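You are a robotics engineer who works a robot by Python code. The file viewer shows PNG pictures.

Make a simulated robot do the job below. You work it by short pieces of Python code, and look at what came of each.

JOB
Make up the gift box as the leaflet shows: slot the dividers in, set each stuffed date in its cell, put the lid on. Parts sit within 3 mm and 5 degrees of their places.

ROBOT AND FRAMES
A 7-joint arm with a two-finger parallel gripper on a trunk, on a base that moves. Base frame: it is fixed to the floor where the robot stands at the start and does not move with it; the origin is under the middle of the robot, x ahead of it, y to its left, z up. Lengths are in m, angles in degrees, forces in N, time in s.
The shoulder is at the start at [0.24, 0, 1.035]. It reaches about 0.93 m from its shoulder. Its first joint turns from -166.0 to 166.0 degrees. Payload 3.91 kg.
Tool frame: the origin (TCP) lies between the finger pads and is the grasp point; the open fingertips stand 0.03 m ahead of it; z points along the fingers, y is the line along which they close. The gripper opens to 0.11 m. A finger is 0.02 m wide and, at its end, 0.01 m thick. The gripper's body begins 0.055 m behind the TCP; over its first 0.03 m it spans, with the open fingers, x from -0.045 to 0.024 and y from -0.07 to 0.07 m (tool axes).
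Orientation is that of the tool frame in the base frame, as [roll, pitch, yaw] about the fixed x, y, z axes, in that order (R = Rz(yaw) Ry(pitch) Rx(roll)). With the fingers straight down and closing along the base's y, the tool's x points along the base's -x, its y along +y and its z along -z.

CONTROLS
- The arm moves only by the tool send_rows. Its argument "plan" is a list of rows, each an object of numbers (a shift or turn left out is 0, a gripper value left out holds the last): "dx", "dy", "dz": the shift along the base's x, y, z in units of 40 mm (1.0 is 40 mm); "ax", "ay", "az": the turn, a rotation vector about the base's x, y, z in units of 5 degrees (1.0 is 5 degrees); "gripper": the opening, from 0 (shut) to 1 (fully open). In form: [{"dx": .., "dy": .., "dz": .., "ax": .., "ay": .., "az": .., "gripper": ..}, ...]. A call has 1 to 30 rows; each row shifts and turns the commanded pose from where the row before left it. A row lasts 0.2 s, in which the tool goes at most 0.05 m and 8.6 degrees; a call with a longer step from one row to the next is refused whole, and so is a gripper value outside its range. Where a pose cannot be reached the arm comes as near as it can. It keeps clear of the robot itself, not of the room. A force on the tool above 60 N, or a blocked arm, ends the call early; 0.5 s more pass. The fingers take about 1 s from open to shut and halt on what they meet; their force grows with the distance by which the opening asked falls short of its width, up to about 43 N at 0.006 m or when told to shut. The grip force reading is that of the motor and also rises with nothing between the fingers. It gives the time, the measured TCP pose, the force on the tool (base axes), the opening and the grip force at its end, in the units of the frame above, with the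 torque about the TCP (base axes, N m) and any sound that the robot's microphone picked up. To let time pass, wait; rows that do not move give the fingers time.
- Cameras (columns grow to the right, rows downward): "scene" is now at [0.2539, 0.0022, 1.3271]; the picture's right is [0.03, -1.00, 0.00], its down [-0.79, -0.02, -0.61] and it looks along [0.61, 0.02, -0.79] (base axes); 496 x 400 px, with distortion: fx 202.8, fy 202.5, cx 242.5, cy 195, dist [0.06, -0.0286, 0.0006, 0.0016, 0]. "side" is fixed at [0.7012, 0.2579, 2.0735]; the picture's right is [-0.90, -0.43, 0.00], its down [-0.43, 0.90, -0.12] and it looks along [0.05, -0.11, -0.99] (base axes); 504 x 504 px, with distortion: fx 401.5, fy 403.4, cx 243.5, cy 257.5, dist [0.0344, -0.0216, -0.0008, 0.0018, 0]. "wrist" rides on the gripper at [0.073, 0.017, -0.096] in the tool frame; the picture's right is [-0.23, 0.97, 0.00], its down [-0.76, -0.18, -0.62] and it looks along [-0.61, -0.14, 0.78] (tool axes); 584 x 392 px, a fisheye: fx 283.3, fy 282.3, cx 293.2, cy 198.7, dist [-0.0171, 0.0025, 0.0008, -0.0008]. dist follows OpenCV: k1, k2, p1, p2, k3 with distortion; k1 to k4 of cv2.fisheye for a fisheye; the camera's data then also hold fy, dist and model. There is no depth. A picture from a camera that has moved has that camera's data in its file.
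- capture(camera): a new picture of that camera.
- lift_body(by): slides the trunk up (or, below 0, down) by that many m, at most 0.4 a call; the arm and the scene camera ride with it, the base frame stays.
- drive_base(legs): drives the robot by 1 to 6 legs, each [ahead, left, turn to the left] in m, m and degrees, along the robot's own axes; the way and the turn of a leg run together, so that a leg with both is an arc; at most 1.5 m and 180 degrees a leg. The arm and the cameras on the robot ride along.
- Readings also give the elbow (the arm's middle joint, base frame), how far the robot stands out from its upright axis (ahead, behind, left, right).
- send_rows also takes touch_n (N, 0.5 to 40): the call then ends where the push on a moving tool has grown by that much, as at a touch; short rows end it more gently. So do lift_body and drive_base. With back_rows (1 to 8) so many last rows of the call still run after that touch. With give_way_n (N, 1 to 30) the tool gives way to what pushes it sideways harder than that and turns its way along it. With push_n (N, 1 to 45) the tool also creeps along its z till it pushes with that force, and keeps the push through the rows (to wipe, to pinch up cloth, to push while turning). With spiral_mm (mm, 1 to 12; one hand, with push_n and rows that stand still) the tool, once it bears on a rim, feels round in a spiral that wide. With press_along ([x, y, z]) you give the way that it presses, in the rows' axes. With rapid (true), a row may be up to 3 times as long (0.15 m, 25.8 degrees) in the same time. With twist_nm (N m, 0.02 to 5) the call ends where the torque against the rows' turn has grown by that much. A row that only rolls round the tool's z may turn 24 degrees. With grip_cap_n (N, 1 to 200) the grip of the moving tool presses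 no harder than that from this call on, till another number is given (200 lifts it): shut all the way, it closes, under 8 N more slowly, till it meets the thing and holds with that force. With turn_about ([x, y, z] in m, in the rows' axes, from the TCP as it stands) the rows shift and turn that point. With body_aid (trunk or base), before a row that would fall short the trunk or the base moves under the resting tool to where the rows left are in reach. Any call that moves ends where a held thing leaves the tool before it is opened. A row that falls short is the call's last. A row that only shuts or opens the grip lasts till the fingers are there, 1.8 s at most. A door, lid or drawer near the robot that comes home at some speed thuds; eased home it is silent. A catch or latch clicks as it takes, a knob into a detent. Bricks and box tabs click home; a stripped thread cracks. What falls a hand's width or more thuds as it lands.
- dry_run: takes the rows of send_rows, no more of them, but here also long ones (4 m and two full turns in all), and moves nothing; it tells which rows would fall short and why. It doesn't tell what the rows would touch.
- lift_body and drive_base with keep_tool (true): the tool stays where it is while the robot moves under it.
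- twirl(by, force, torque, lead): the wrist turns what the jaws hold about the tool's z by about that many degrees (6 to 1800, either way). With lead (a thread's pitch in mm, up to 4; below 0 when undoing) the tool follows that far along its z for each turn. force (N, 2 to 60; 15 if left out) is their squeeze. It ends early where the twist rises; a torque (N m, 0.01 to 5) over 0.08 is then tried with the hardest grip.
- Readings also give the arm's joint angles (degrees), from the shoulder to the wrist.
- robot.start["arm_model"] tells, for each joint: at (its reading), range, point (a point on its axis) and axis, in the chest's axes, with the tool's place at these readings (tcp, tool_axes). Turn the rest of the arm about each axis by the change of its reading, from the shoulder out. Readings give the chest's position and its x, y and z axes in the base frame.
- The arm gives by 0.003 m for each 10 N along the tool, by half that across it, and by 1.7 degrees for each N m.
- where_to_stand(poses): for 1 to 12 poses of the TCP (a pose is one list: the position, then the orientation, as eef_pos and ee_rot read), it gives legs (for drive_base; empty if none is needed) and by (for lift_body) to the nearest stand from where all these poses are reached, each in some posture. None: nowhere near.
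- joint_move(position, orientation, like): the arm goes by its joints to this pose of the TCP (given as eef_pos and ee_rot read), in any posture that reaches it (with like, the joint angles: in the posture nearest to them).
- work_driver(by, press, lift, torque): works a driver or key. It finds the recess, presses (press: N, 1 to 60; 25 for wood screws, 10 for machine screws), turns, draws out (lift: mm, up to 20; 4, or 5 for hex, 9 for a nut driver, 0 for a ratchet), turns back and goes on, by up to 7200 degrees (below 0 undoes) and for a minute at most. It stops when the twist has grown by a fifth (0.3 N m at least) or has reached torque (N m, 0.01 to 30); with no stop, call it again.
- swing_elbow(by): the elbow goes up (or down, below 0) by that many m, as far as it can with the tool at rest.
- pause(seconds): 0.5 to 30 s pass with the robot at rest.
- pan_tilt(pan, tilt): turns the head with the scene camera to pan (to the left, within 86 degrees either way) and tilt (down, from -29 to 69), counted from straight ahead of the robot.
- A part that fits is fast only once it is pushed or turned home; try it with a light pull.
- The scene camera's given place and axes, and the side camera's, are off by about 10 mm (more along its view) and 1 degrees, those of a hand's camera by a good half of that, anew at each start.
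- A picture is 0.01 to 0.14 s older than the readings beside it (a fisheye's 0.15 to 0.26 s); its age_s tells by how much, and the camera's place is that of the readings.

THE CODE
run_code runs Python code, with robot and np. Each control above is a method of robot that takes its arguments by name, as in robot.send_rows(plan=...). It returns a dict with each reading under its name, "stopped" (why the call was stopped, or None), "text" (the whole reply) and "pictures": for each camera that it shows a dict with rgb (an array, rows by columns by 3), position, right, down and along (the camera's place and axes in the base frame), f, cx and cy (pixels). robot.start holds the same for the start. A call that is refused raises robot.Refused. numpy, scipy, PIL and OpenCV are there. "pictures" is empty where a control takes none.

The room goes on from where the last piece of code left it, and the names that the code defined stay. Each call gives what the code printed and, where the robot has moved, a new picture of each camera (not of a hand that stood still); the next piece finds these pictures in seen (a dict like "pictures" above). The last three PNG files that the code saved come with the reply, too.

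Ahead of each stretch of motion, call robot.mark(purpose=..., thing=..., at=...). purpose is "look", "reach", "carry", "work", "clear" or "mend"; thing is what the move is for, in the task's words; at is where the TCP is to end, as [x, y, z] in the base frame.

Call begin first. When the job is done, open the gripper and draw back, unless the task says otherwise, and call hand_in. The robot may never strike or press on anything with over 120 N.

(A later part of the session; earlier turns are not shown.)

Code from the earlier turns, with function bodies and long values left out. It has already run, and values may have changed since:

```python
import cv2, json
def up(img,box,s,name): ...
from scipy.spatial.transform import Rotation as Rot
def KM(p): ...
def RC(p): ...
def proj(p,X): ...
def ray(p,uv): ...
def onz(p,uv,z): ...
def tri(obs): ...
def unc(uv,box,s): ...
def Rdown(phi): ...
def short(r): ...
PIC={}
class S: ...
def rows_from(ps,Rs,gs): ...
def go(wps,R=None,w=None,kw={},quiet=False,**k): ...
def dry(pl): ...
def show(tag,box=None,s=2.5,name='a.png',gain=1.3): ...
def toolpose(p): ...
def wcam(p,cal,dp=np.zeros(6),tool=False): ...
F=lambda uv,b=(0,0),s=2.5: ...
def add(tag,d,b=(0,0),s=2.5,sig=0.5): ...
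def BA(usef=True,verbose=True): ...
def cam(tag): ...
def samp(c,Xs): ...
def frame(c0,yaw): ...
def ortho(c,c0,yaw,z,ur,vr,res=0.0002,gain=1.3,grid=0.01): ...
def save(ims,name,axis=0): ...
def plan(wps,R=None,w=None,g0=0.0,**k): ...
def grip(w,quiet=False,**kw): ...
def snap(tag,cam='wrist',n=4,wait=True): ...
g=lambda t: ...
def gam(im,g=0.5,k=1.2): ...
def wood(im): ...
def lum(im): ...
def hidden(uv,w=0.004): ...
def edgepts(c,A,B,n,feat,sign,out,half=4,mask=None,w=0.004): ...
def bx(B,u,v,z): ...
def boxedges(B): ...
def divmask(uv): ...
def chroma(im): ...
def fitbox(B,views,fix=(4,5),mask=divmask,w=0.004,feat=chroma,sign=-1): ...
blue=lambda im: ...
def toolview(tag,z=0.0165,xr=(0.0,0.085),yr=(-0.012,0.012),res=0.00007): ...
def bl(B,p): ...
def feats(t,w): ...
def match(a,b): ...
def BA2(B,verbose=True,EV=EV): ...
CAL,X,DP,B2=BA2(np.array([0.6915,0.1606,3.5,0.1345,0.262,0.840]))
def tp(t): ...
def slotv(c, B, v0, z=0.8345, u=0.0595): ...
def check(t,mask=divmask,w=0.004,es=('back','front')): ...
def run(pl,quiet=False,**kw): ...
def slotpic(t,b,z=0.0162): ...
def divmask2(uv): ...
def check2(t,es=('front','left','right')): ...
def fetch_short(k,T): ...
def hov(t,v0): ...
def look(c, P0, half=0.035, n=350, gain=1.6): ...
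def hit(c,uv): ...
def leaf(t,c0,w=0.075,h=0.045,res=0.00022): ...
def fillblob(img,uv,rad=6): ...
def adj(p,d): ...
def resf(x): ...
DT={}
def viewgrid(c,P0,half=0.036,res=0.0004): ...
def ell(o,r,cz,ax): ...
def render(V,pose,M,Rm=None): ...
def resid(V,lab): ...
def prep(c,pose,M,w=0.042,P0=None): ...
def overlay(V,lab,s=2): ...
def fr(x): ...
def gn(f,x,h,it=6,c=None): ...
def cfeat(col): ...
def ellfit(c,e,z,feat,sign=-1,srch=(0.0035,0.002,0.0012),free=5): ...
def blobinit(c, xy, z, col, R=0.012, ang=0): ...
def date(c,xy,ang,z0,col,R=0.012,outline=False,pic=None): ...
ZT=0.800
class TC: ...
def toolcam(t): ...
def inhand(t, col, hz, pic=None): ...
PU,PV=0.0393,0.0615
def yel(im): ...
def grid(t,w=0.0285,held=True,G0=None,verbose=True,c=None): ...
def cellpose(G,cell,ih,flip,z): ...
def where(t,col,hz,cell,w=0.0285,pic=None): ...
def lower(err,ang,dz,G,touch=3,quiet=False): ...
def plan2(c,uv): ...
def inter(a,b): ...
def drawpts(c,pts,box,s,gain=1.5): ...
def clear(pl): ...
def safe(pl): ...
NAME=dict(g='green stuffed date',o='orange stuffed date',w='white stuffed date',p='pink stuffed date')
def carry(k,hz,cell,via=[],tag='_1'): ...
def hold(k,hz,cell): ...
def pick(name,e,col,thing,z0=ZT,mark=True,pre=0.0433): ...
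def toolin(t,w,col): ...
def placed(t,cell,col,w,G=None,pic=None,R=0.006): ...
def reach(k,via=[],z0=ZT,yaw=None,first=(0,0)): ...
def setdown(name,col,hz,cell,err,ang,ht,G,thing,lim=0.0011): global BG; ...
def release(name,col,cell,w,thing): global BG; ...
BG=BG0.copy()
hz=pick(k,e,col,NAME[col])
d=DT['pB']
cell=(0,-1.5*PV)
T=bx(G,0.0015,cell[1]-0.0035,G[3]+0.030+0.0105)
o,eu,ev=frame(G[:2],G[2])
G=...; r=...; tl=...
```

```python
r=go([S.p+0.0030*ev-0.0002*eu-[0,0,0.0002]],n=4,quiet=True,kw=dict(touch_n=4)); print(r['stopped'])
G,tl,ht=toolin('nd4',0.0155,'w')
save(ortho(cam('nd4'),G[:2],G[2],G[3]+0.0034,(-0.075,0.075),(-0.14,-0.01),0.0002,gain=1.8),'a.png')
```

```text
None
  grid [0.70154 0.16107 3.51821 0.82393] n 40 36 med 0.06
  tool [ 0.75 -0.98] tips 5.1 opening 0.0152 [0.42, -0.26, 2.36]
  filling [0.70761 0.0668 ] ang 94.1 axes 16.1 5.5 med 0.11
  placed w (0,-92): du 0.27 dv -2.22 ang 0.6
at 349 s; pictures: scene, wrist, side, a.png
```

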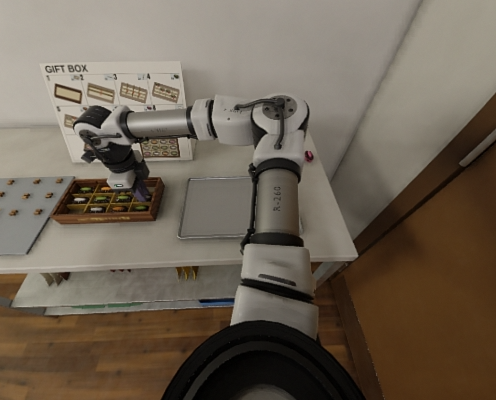

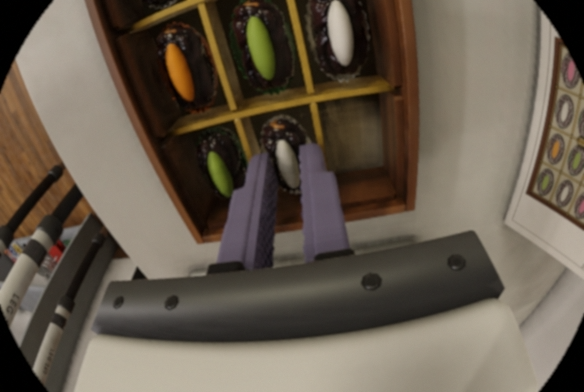

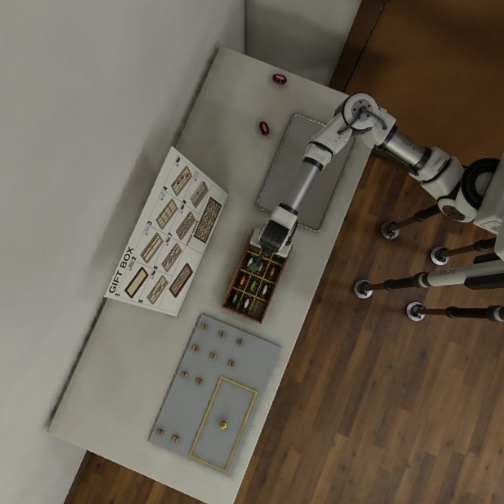

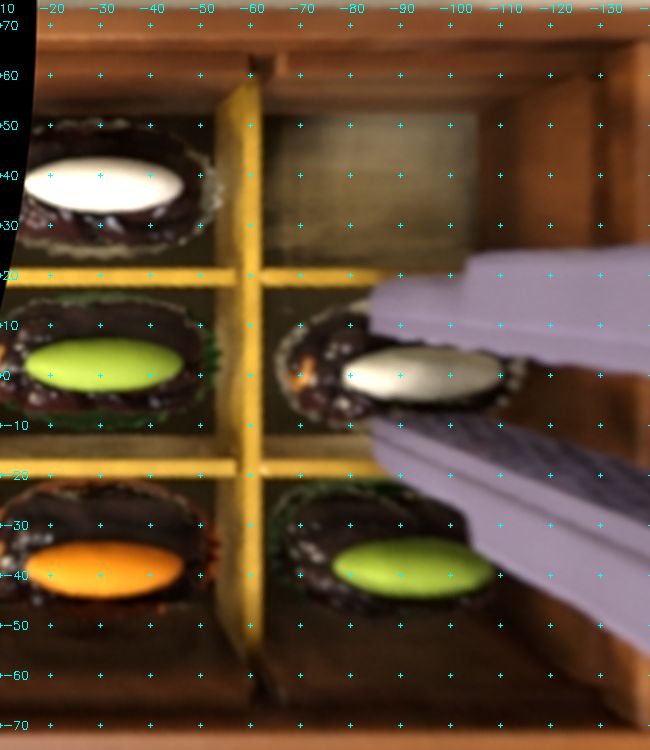

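```python
c=wcam(PIC['wD_6'],CAL,tool=True); res=0.0001
ys=np.arange(-0.04,0.04,res); zs=np.arange(0.04,-0.03,-res)
Xs=np.stack(np.broadcast_arrays(0.01,ys[None,:],zs[:,None]),-1); im=np.ascontiguousarray(np.clip(samp(c,Xs)*1.5,0,255).astype(np.uint8))
for z in np.arange(-0.03,0.0401,0.005):
    Y=int((0.04-z)/res); cv2.putText(im,'%d'%round(z*1e3),(2,Y+4),0,0.4,(0,255,255),1)
    for y in np.arange(-0.04,0.0401,0.005):
        X_=int((y+0.04)/res); cv2.drawMarker(im,(X_,Y),(0,255,255),0,5,1)
        if abs(z-0.04)<1e-6: cv2.putText(im,'%d'%round(y*1e3),(X_-8,14),0,0.4,(0,255,255),1)
save(im,'a.png')
for yw in(183.5,3.5):
    pl=plan([S.p+[0,0,0.025],S.p+[0,0.003,0.025],S.p+[0,0.003,0.0]],Rdown(yw),0.043); print(yw); safe(pl)
print(S.last['joint angles'])
```

```text
183.5
  path 15 rows; every row is in reach ; clear of leaflet, wall (np.float64(0.142), np.float64(0.357))
3.5
  path 15 rows; every row is in reach ; clear of leaflet, wall (np.float64(0.135), np.float64(0.325))
[12.4, 101.3, -95.2, 100.7, -79.8, 83.1, -7.0]
at 349 s; pictures: scene, wrist, side, a.png
```

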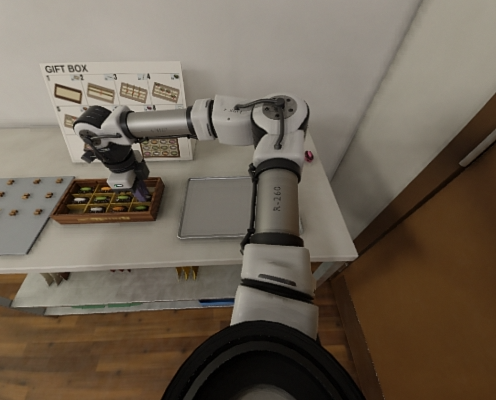

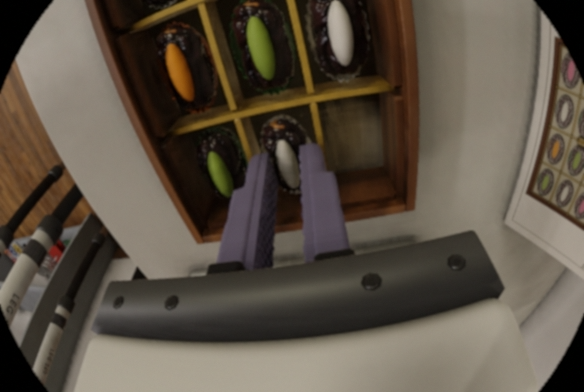

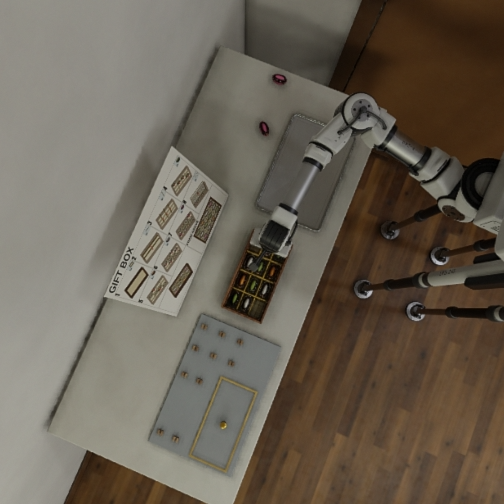

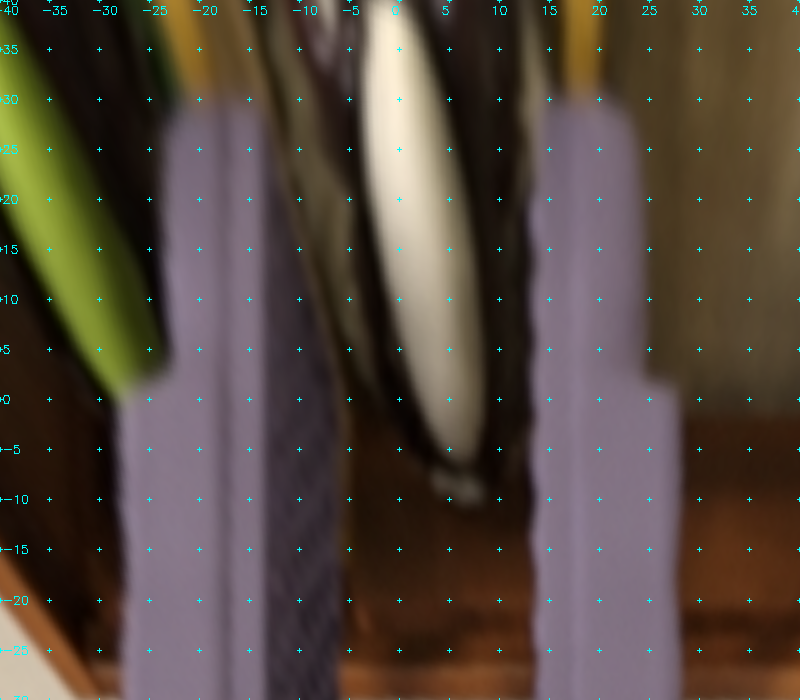

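```python
T=bx(G,0.0003,-0.0885,G[3]+0.030+0.014)
robot.mark(purpose='mend',thing=NAME['w'],at=(T-[0,0,0.009]).tolist())
up_=np.r_[S.p[:2],G[3]+0.030+0.026]
pl=plan([up_,np.r_[T[:2],up_[2]],T],Rdown(G[2]+180),0.043,g0=0.3,v=0.01,rad=0.004,rot=(0.15,0.85),wmax=8.2)
r=run(safe(pl),quiet=True); assert not r['stopped']
G,tl,ht=toolin('nd5',0.043,'w')
save(ortho(cam('nd5'),G[:2],G[2],G[3]+0.0034,(-0.075,0.075),(-0.15,-0.01),0.0002,gain=1.8),'a.png')
```

```text
path 19 rows; every row is in reach ; clear of leaflet, wall (np.float64(0.142), np.float64(0.357))
  grid [0.70418 0.16286 3.62019 0.82436] n 100 65 med 0.09
  tool [-2.73  0.98] tips 14.2 opening 0.0429 [-0.26, 0.17, 0.17]
  filling [0.70961 0.06632] ang 96.0 axes 16.1 6.2 med 0.10
  placed w (0,-92): du -0.67 dv -4.44 ang 2.4
at 354 s; pictures: scene, wrist, side, a.png
```

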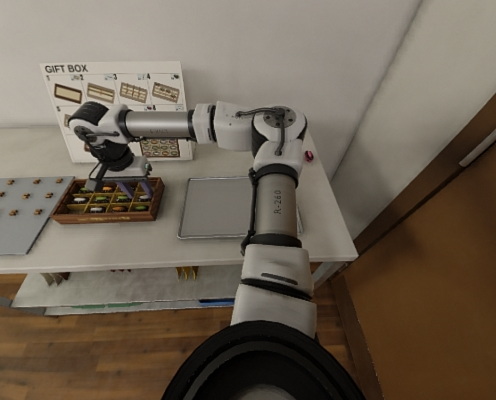

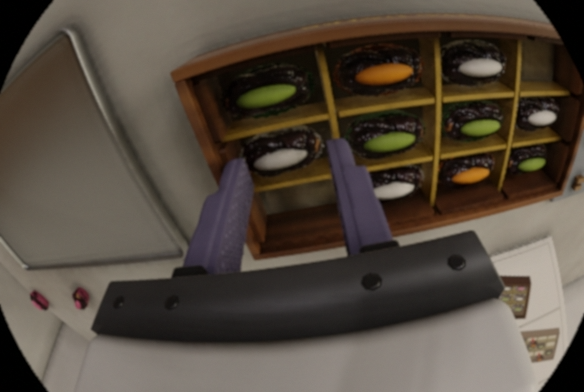

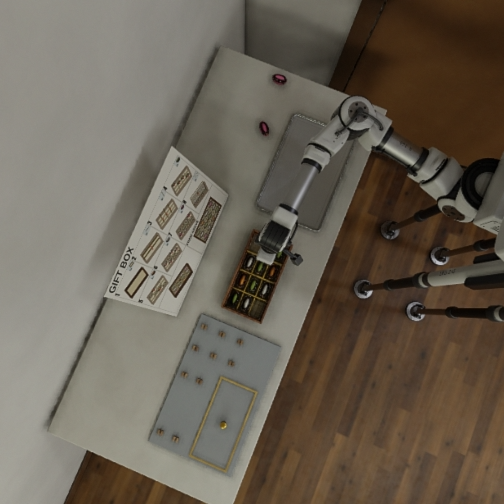

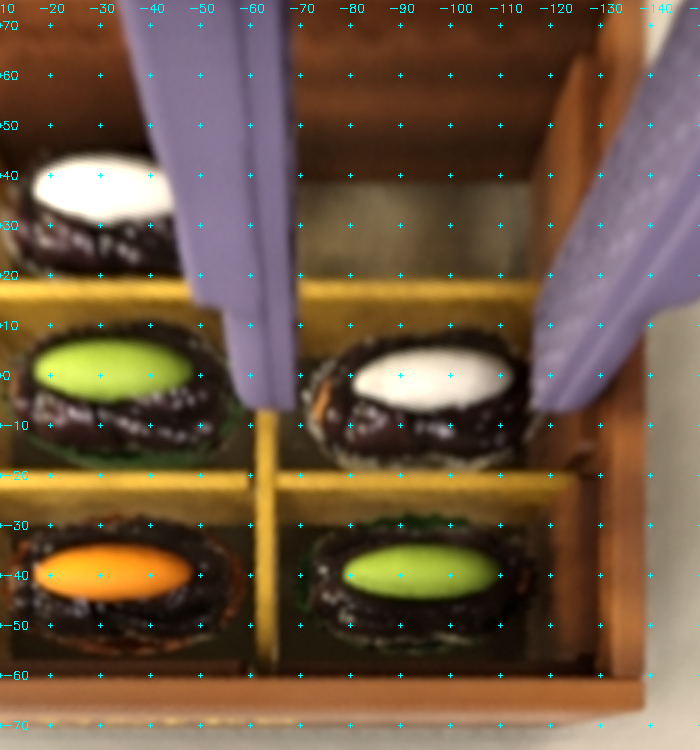

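```python
LAY={(1,1.5):'g',(1,.5):'o',(1,-.5):'w',(1,-1.5):'p',(0,1.5):'w',(0,.5):'g',(0,-.5):'g',(0,-1.5):'w',(-1,1.5):'p',(-1,.5):'w',(-1,-.5):'o',(-1,-1.5):'g'}
import io,contextlib
def allin(t,G,skip='p'):
    out={}
    for (i,j),cl in LAY.items():
        if cl in skip: continue
        c_=(i*PU,j*PV)
        try:
            with contextlib.redirect_stdout(io.StringIO()): e_=date(cam(t),bx(G,*c_,0)[:2],G[2]+90,G[3]-0.0181,cl,R=0.006)
            l=bl(G,[e_[0],e_[1],0]); out[(i,j)]=((l[0]-c_[0])*1e3,(l[1]-c_[1])*1e3,(e_[2]-G[2])%180-90,e_[3]*1e3,e_[4]*1e3)
            print(cl,(i,j),'du %.1f dv %.1f ang %.1f  axes %.1f %.1f'%out[(i,j)])
        except Exception as ex: print(cl,(i,j),'-')
    return out
o_=allin('nd5',G)
save(ortho(cam('nd5'),G[:2],G[2],G[3],(-0.075,0.075),(-0.145,0.145),0.00022,gain=1.8),'a.png')
save(ortho(cam('nd5'),G[:2],G[2],0.8345,(-0.07,0.01),(-0.145,-0.085),0.0001,gain=2.2,grid=0.005),'b.png')
print(bl(G,cam('nd5')['position']))
```

```text
g (1, 1.5) du -1.5 dv -1.5 ang -6.0  axes 17.8 6.6
o (1, 0.5) du -2.1 dv -2.4 ang -2.2  axes 16.4 6.8
w (1, -0.5) du -2.0 dv 0.2 ang -3.7  axes 14.0 6.9
w (0, 1.5) du -2.0 dv -2.0 ang -2.6  axes 16.9 6.2
g (0, 0.5) du -0.1 dv -0.2 ang -1.8  axes 16.5 5.9
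g (0, -0.5) du 1.0 dv -1.7 ang -0.5  axes 15.9 6.2
w (0, -1.5) du -0.7 dv -4.4 ang 2.4  axes 16.1 6.2
w (-1, 0.5) du 0.3 dv -3.0 ang -0.3  axes 16.2 5.7
o (-1, -0.5) du -0.2 dv -1.6 ang 0.7  axes 15.9 5.8
g (-1, -1.5) du -0.1 dv -2.0 ang 0.6  axes 15.9 5.6
[-0.08   -0.0714  0.9666]
at 354 s; pictures: a.png, b.png
```

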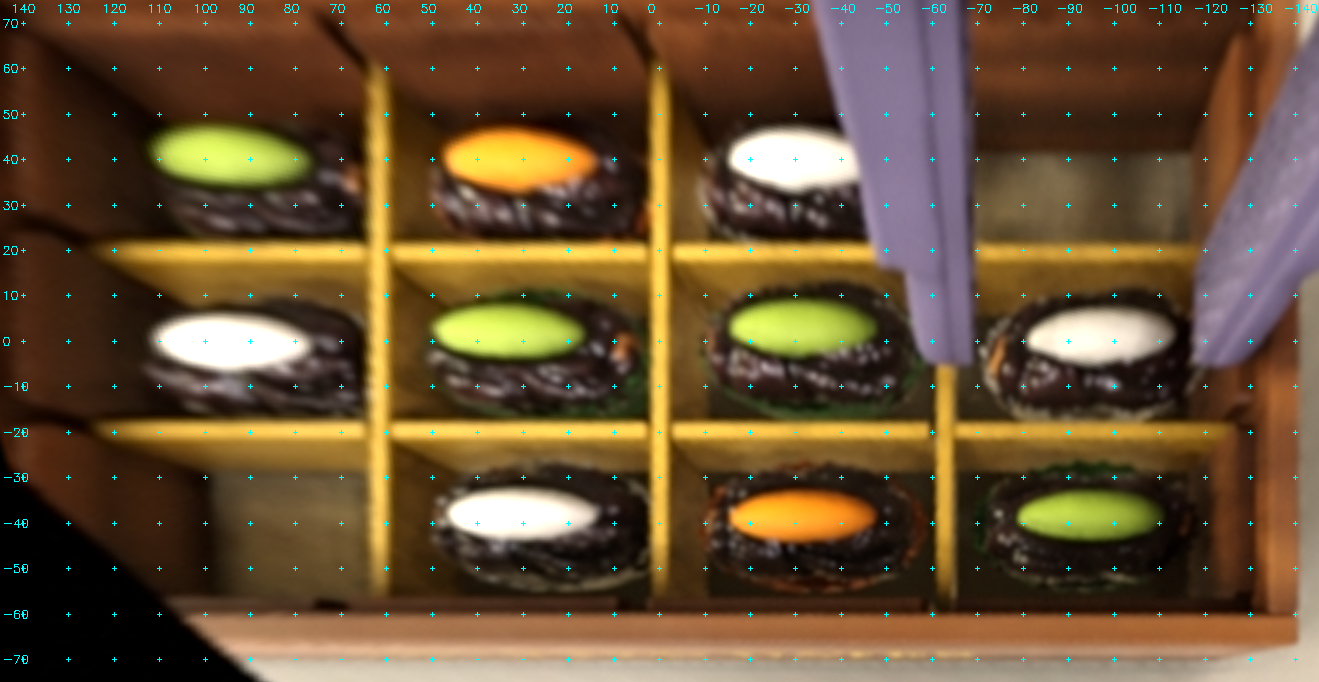

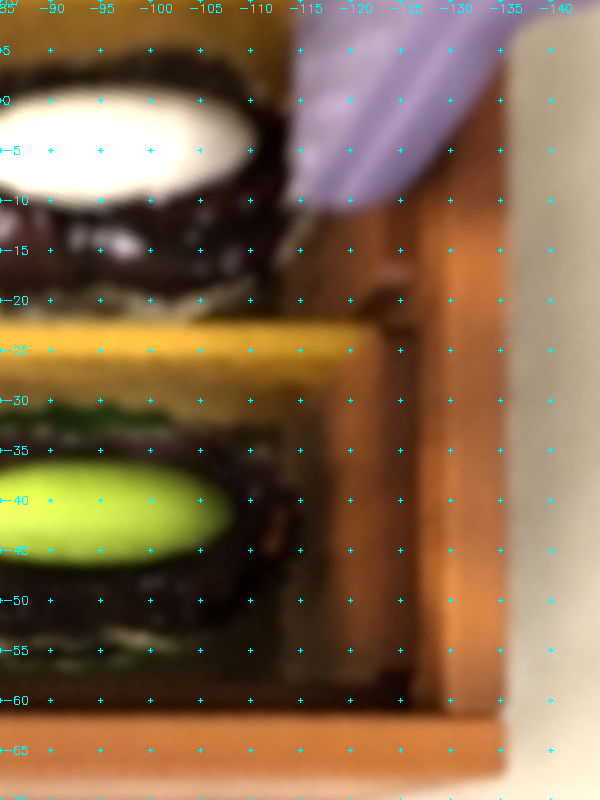

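```python
o,eu,ev=frame(G[:2],G[2]); P1=S.p+0.0018*ev+0.0022*eu
r=go([P1,P1-[0,0,0.0068]],n=5,rad=0.0008,quiet=True,kw=dict(touch_n=3.5)); print(r['stopped'])
G,tl,ht=toolin('nd6',0.043,'w')
if S.last['mean force'][2]<0.8 and tl[1]>0.0018:
    r=go([S.p-[0,0,min(0.002,ht-0.0048)]],n=2,quiet=True); G,tl,ht=toolin('nd6',0.043,'w')
save(ortho(cam('nd6'),G[:2],G[2],G[3]+0.0034,(-0.055,0.035),(-0.145,-0.045),0.00013,gain=1.8),'a.png')
```

```text
stopped in row 3: the force on the tool changed by as much as was asked; the commanded pose now lies on the row's line, as far along as the tool got
  grid [0.70473 0.16277 3.66846 0.82341] n 100 66 med 0.09
  tool [-0.83  2.13] tips 13.9 opening 0.0428 [0.14, 0.39, -0.04]
  filling [0.71038 0.06604] ang 96.1 axes 16.0 6.2 med 0.09
  placed w (0,-92): du -0.55 dv -4.64 ang 2.4
  grid [0.70326 0.16297 3.56949 0.82388] n 98 66 med 0.09
  tool [-0.12  2.15] tips 11.7 opening 0.0428 [-0.01, 0.16, -0.06]
  filling [0.70858 0.06639] ang 95.8 axes 16.1 6.1 med 0.07
  placed w (0,-92): du -0.70 dv -4.48 ang 2.3
at 357 s; pictures: scene, wrist, side, a.png
```

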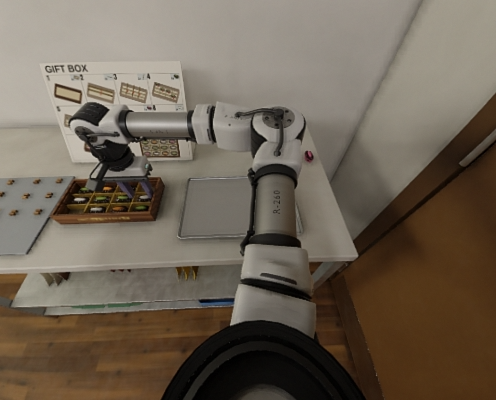

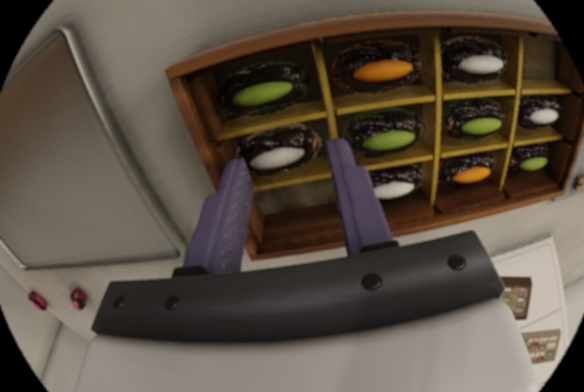

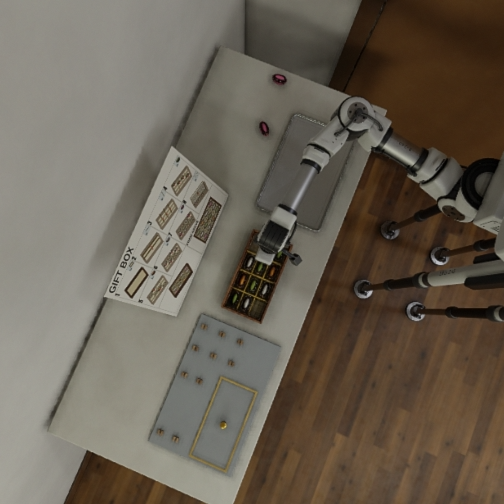

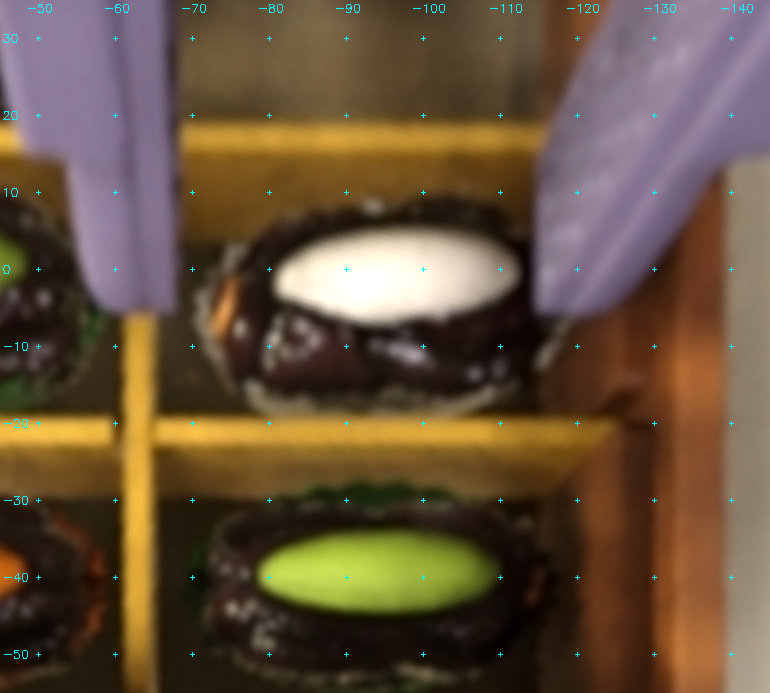

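```python
P1=S.p+0.0007*ev
r=go([P1-[0,0,0.0007],P1-[0,0,0.0055]],n=5,rad=0.0004,quiet=True,kw=dict(touch_n=4.5)); print(r['stopped'])
G,tl,ht=toolin('nd7',0.043,'w')
if S.last['mean force'][2]<0.8 and ht>0.0053 and not r['stopped']:
    r=go([S.p-[0,0,min(0.0016,ht-0.0045)]],n=2,quiet=True); G,tl,ht=toolin('nd7',0.043,'w')
save(ortho(cam('nd7'),G[:2],G[2],G[3]+0.0034,(-0.055,0.035),(-0.145,-0.045),0.00013,gain=1.8),'a.png')
```

```text
None
  grid [0.70405 0.16298 3.54356 0.82478] n 96 65 med 0.09
  tool [-0.23  2.73] tips 6.9 opening 0.0429 [0.6, -0.83, 2.62]
  filling [0.70938 0.06635] ang 95.7 axes 15.9 6.2 med 0.12
  placed w (0,-92): du -0.65 dv -4.52 ang 2.1
at 358 s; pictures: scene, wrist, side, a.png
```

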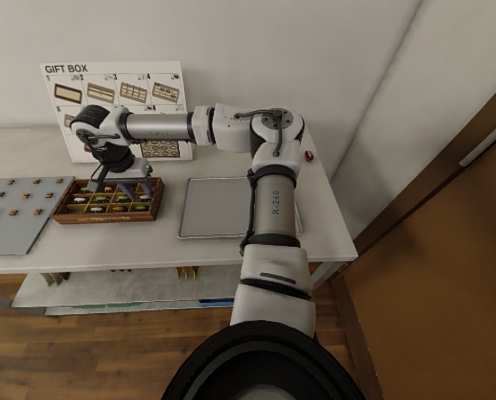

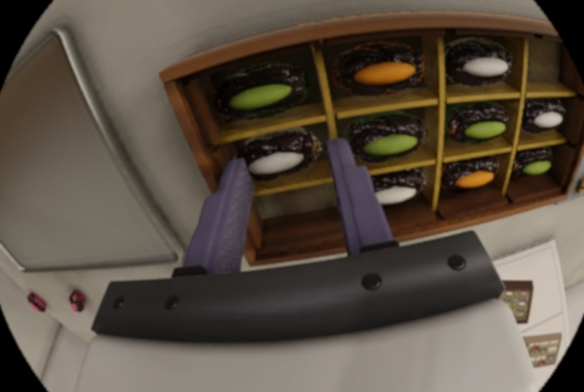

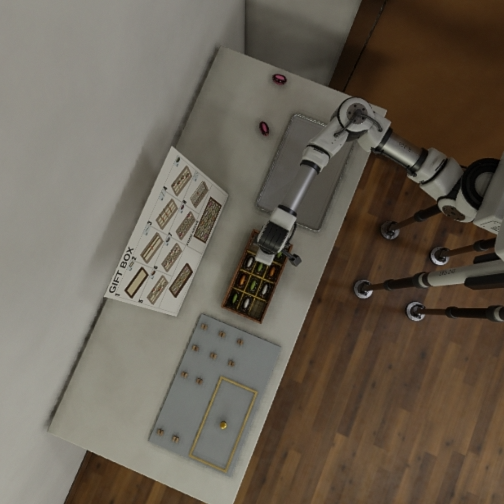

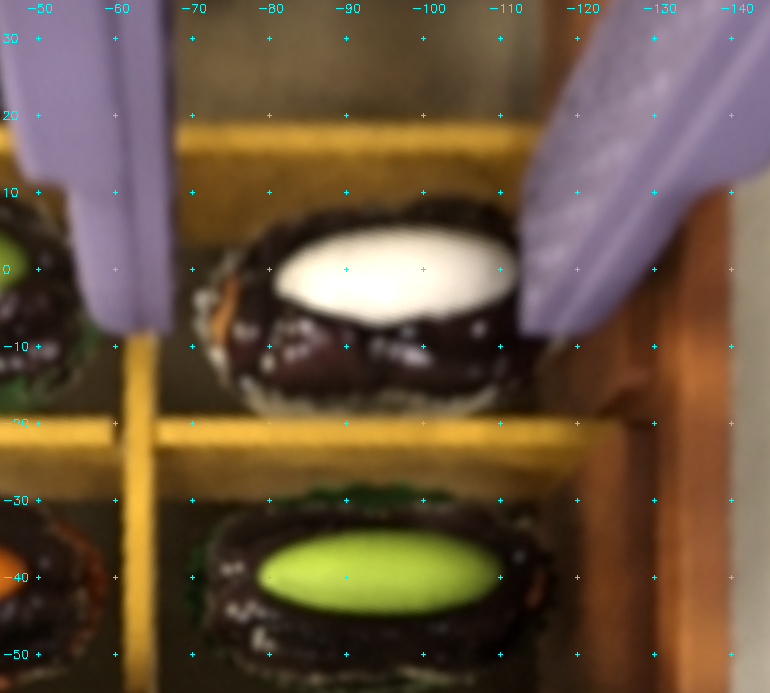

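```python
r=go([S.p+0.0032*ev+[0,0,0.0003]],n=5,quiet=True,kw=dict(touch_n=4.5)); print(r['stopped'])
G,tl,ht=toolin('nd8',0.043,'w')
save(ortho(cam('nd8'),G[:2],G[2],G[3]+0.0034,(-0.055,0.035),(-0.145,-0.045),0.00013,gain=1.8),'a.png')
```

```text
None
  grid [0.70272 0.16349 3.63519 0.82391] n 96 65 med 0.10
  tool [0.23 5.82] tips 6.5 opening 0.0428 [0.09, -1.19, 2.6]
  filling [0.70817 0.07011] ang 95.6 axes 15.7 6.2 med 0.13
  placed w (0,-92): du -0.48 dv -1.29 ang 1.9
at 360 s; pictures: scene, wrist, side, a.png
```

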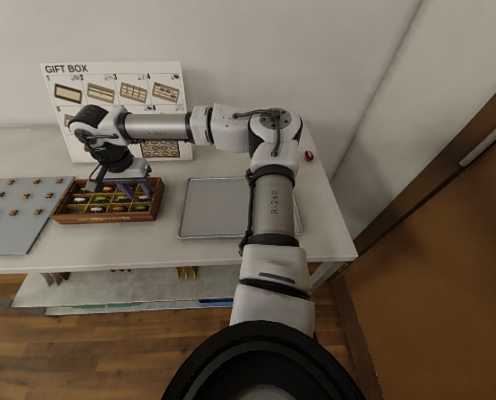

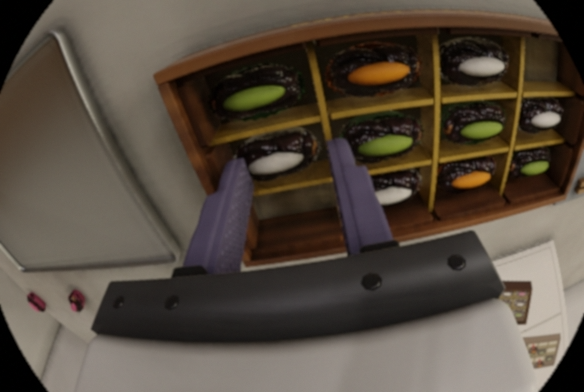

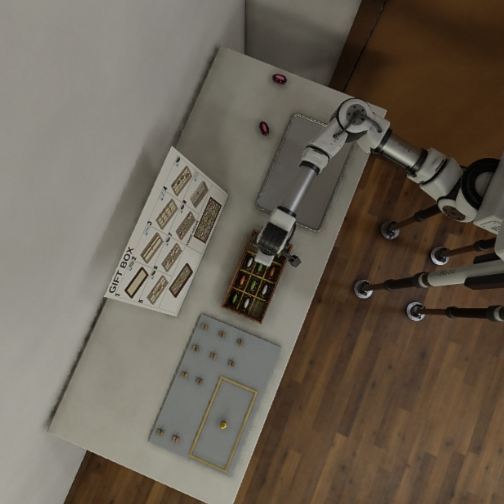

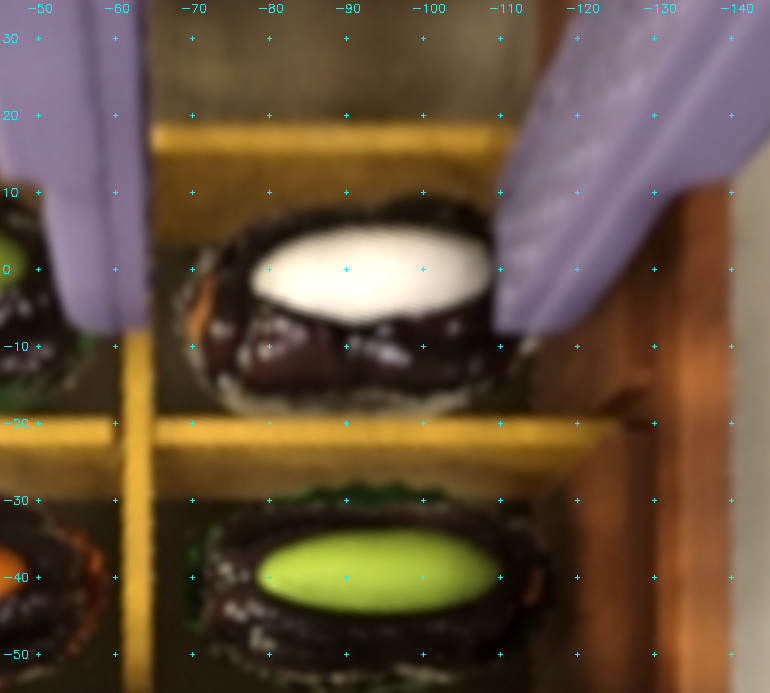

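```python
e=reach('pB',first=(0,-0.001)); print(e)
```

```text
path 14 rows; every row is in reach ; clear of leaflet, wall (np.float64(0.099), np.float64(0.197))
  filling [ 0.88974 -0.28062] ang 136.3 axes 15.9 5.8 med 0.09
  at [ 0.8892 -0.2853  0.8658] [ 0.8905 -0.2839  0.867 ] 0.024 [45.2, 96.8, -92.5, 82.4, -82.9, 88.5, -97.9]
[  0.8897  -0.2806 136.3267   0.0159   0.0058]
at 364 s; pictures: scene, wrist, side, b.png
```

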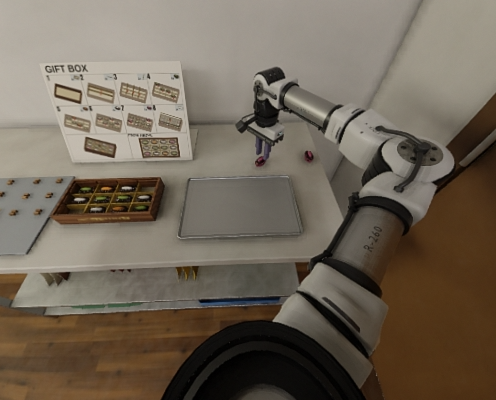

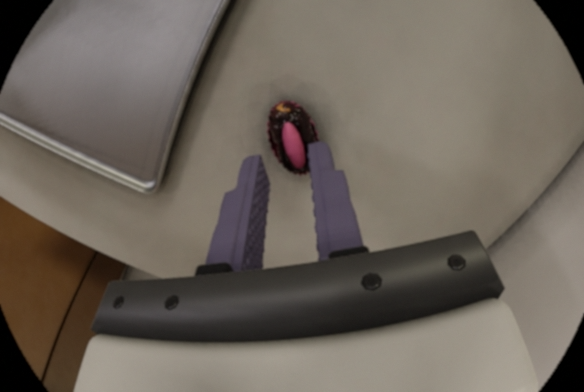

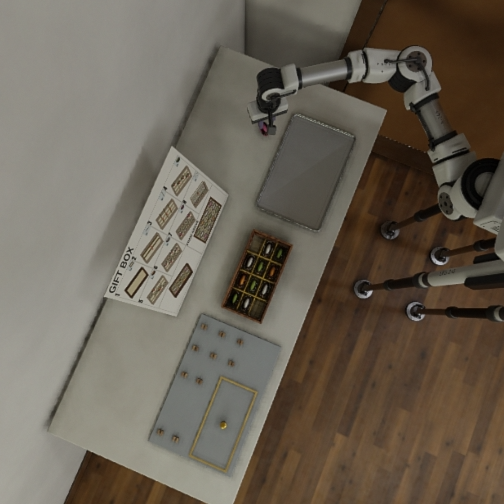

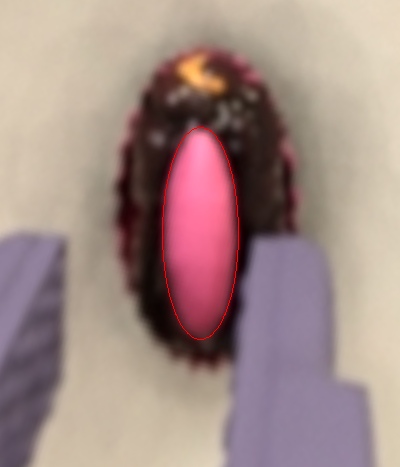

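```python
DV=0.0012
k='pB'; col='p'
hz=pick(k,e,col,NAME[col]); cell=(PU,-1.5*PV+DV); hold(k,hz,cell)
res_=carry(k,hz,cell,via=[[0.79,-0.10]],tag='_3')
```

```text
ran z 0.8445 cmd 0.8433 [-0.05, -0.12, 2.74] 0.0259
  filling [-0.00049 -0.00036] ang -0.2 axes 16.0 5.7 med 0.09
  grip: opening 0.0255 force 3.6 [-0.3, -0.1, 2.6]
Traceback (most recent call last):
  File "code111", line 3, in <module>
    hz=pick(k,e,col,NAME[col]); cell=(PU,-1.5*PV+DV); hold(k,hz,cell)
  File "code71", line 18, in pick
    r=grip(0,quiet=True,grip_cap_n=4); print('  grip: opening',r['opening'],'force',r['grip_force'],r['force']); assert 0.0207<r['opening']<0.0228; return 0.0445
                                                                                                                        ^^^^^^^^^^^^^^^^^^^^^^^^^^
AssertionError
at 367 s; pictures: scene, wrist, side
```

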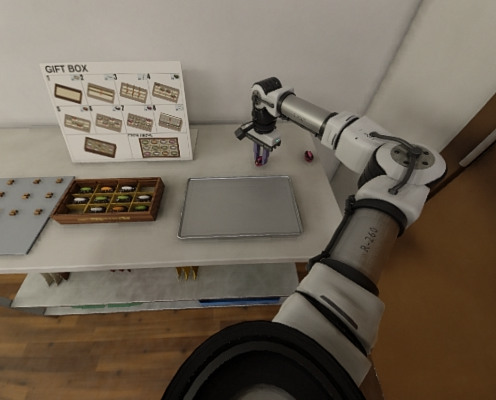

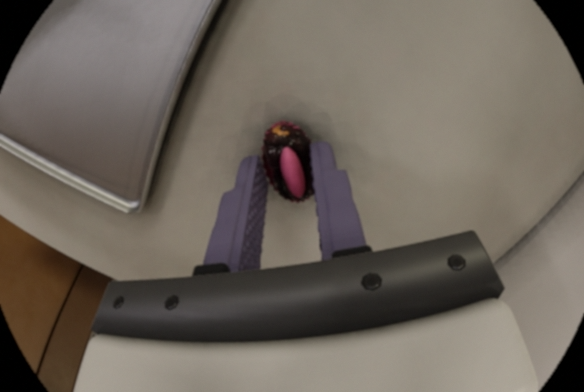

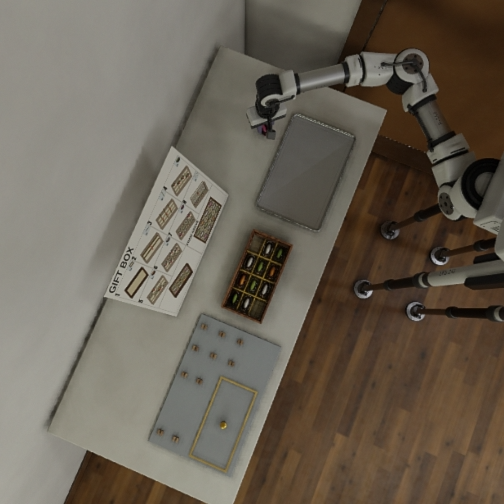

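```python
hz=0.0445; cell=(PU,-1.5*PV+DV)
snap('pB_g',n=3); print(S.last['opening'],S.last['grip_force'],S.last['mean force'],tp('pB_g')[0],S.p); inhand('pB_g',col,hz)
if S.last['opening']>0.0228:
    r=go([S.p+[0,0,0.0012]],n=2,quiet=True,kw=dict(grip_cap_n=4))
    snap('pB_g',n=3); print(S.last['opening'],S.last['grip_force'],S.last['mean force'],tp('pB_g')[0],S.p); inhand('pB_g',col,hz)
```

```text
0.0254 3.8 [-0.42, 0.1, 2.29] [ 0.8906 -0.2807  0.8447] [ 0.8907 -0.2795  0.8433]
  filling [-0.0014  -0.00213] ang -0.6 axes 16.1 5.8 med 0.09
0.0254 3.1 [0.7, -0.2, 0.52] [ 0.8899 -0.2807  0.8438] [ 0.8907 -0.2795  0.8445]
  filling [-0.00137 -0.00215] ang -0.5 axes 16.2 5.8 med 0.08
at 369 s; pictures: scene, wrist, side
```

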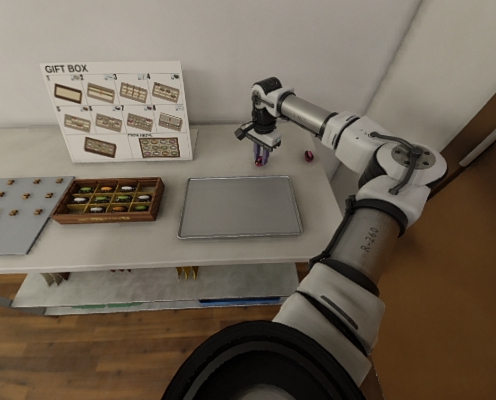

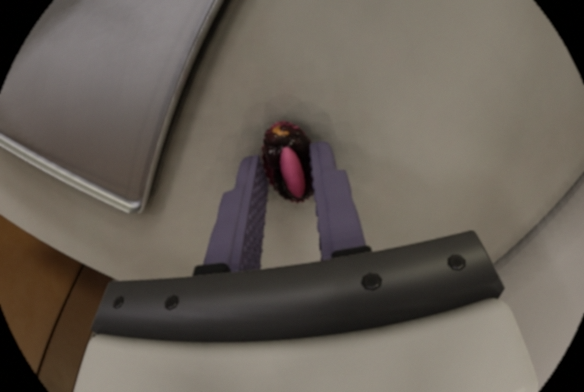

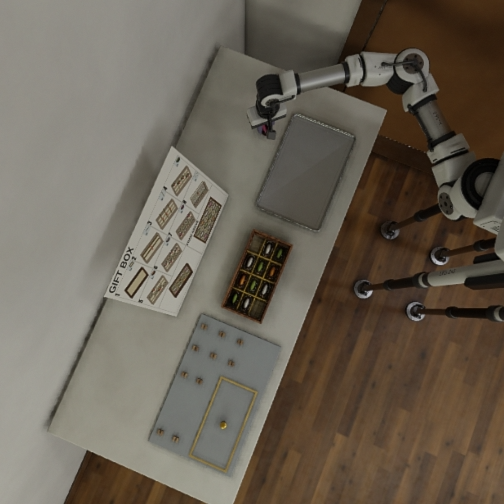

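```python
robot.mark(purpose='carry',thing=NAME[col],at=bx(BG,*cell,0.868).tolist())
r=go([S.p+[0,0,0.004]],n=4,quiet=True,kw=dict(grip_cap_n=4)); print(r['stopped'])
pics=[]
snap(k+'_2',n=3); print(S.last['opening'],S.last['grip_force'],S.last['mean force'],tp(k+'_2')[0]); a=inhand(k+'_2',col,hz,pics)
robot.pause(seconds=0.7); snap(k+'_3',n=3); print(S.last['opening']); b=inhand(k+'_3',col,hz,pics)
inhand('wD_3','w',hz,pics); inhand('pB_0','p',hz,pics)
save(pics,'a.png')
```

```text
None
0.0254 3.0 [0.17, 0.1, -0.01] [ 0.8906 -0.2812  0.8474]
  filling [-0.00127 -0.0022 ] ang -0.5 axes 16.2 5.8 med 0.08
0.0254
  filling [-0.00127 -0.00222] ang -0.6 axes 16.2 5.8 med 0.07
  filling [0.00026 0.0001 ] ang -0.0 axes 16.0 5.6 med 0.11
  filling [-0.00049 -0.00036] ang -0.2 axes 16.0 5.7 med 0.09
at 372 s; pictures: scene, wrist, side, a.png
```

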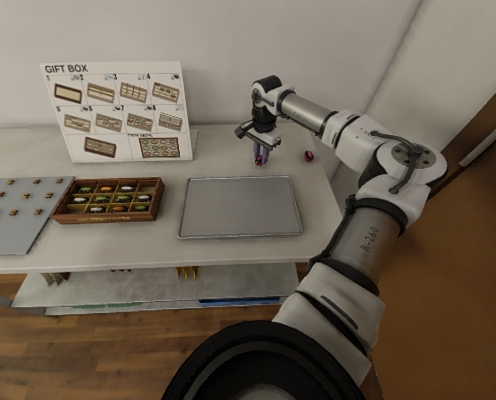

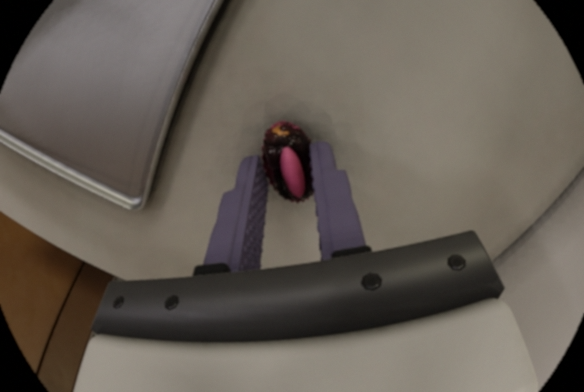

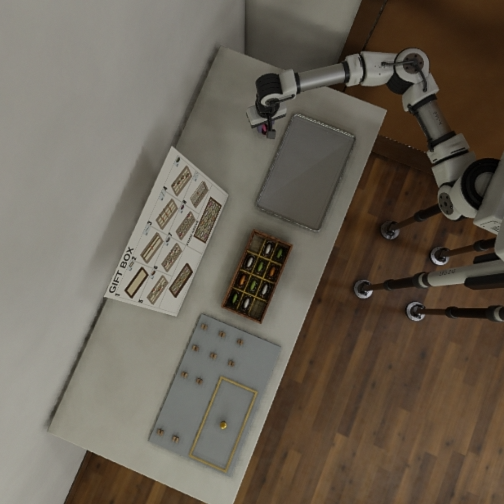

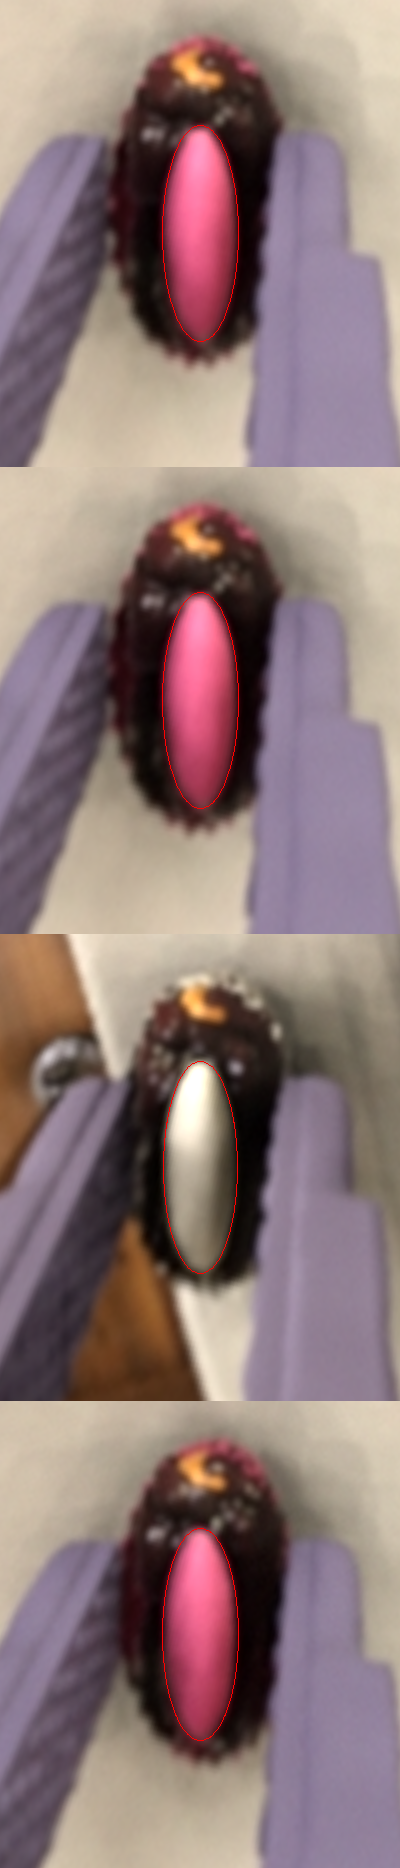

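```python
robot.mark(purpose='mend',thing=NAME[col],at=[S.p[0],S.p[1],0.8445])
r=go([S.p-[0,0,0.0033]],n=2,quiet=True); r=grip(0.0294,quiet=True); print(r['opening'],r['force'])
snap('pB_r',n=3); ih=inhand('pB_r',col,0.045); a,R=tp('pB_r'); dxy=(R@np.array([ih[0],-ih[1],0]))[:2]; print(a,dxy)
r=go([S.p+np.r_[dxy*0.8,0.0025]],n=2,quiet=True); r=grip(0.0250,quiet=True)
snap('pB_r2',n=3); print(S.last['opening'],S.last['mean force'],tp('pB_r2')[0],S.p); ih=inhand('pB_r2',col,tp('pB_r2')[0][2]-ZT)
```

```text
0.0295 [-0.3, 0.4, -0.3]
  filling [-0.00084 -0.00041] ang -0.4 axes 16.0 5.8 med 0.09
[ 0.8898 -0.2802  0.844 ] [ 0.0009 -0.0003]
0.0245 [0.02, 0.11, 0.18] [ 0.8907 -0.2812  0.8469] [ 0.8914 -0.2797  0.8477]
  filling [ 0.00082 -0.00089] ang -0.1 axes 16.0 5.7 med 0.08
at 377 s; pictures: scene, wrist, side
```

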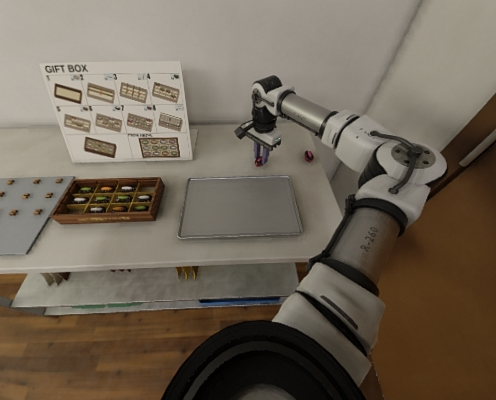

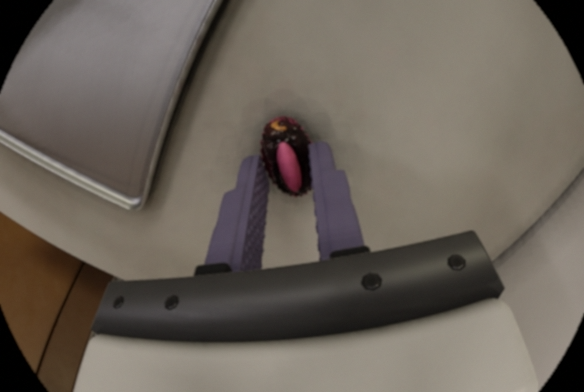

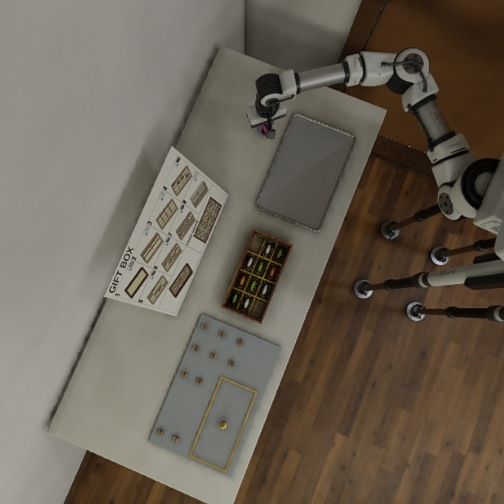

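```python
a,R=tp('pB_r2'); dxy=(R@np.array([ih[0],-ih[1],0]))[:2]
r=go([np.r_[S.p[:2]+dxy*0.9,0.846],np.r_[S.p[:2]+dxy*0.9,0.8440]],n=3,rad=0.0005,quiet=True)
for i in range(3):
    snap('pB_0',n=2); a,_=tp('pB_0'); fz=S.last['mean force'][2]; print('  z',a[2].round(4),'cmd',S.p[2].round(4),S.last['mean force'],S.last['opening']); ih=inhand('pB_0',col,0.0445)
    if fz>0.9: break
    r=go([S.p-[0,0,0.0009]],n=1,quiet=True)
r=grip(0,quiet=True,grip_cap_n=4); print('  grip: opening',r['opening'],'force',r['grip_force'],r['force']); assert 0.0207<r['opening']<0.0228
hold(k,hz,cell)
res_=carry(k,hz,cell,via=[[0.79,-0.10]],tag='_3')
```

```text
z 0.8443 cmd 0.844 [-0.43, 0.14, 2.25] 0.0245
  filling [0.00004 0.00042] ang -0.6 axes 15.9 5.7 med 0.08
  grip: opening 0.0219 force 11.4 [0.7, -0.8, 2.2]
Traceback (most recent call last):
  File "code115", line 8, in <module>
    hold(k,hz,cell)
    ~~~~^^^^^^^^^^^
  File "code70", line 22, in hold
    r=go([S.p+[0,0,0.004]],n=2,quiet=True,kw=dict(grip_cap_n=4)); assert not r['stopped'],r['stopped']
                                                                         ^^^^^^^^^^^^^^^^
AssertionError: stopped in row 2: the held thing left the tool; the commanded pose is now the measured one
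at 380 s; pictures: scene, wrist, side
```

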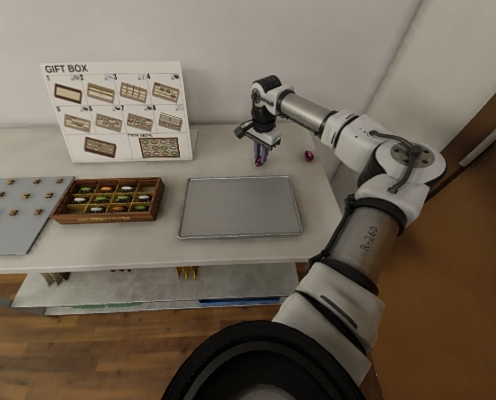

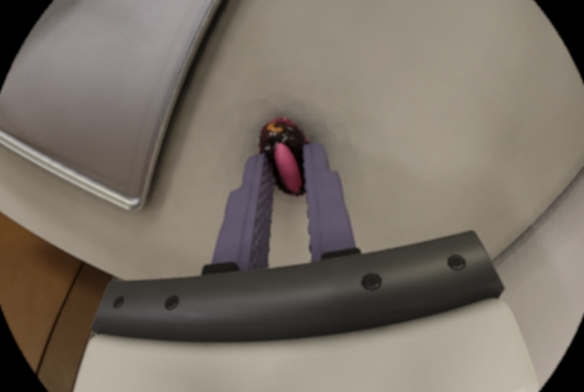

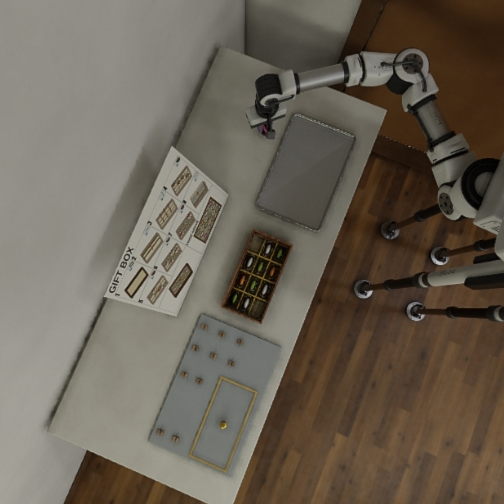

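```python
snap('pB_s',n=3); a,R=tp('pB_s'); print(S.last['opening'],S.last['grip_force'],S.last['mean force'],a,S.p,S.g)
pics=[]; ih=inhand('pB_s',col,a[2]-ZT,pics); inhand('pB_0',col,0.0445,pics); inhand('wC_0','w',0.0445,pics)
save(np.concatenate(pics,1),'a.png')
for t in ['wC_0','wA_0','wD_0','pB_0']: print(t,tp(t)[0],Rot.from_matrix(tp(t)[1]).as_euler('xyz',degrees=True).round(2))
```

```text
0.0186 2.5 [0.16, -0.09, 1.89] [ 0.8907 -0.2802  0.8486] [ 0.8914 -0.2791  0.8484] 0.0
  filling [ 0.00001 -0.00001] ang 1.9 axes 16.0 5.7 med 0.09
  filling [0.00004 0.00042] ang -0.6 axes 15.9 5.7 med 0.08
  filling [-0.0003   0.00001] ang -0.7 axes 16.1 5.6 med 0.11
wC_0 [ 0.8915 -0.1056  0.8437] [179.93  -0.29 103.47]
wA_0 [ 0.6695 -0.4541  0.8447] [-179.92    0.03  150.7 ]
wD_0 [ 0.5471 -0.0827  0.8446] [179.93  -0.22  76.79]
pB_0 [ 0.8916 -0.2794  0.8443] [179.86   0.12 136.51]
at 381 s; pictures: scene, wrist, side, a.png
```

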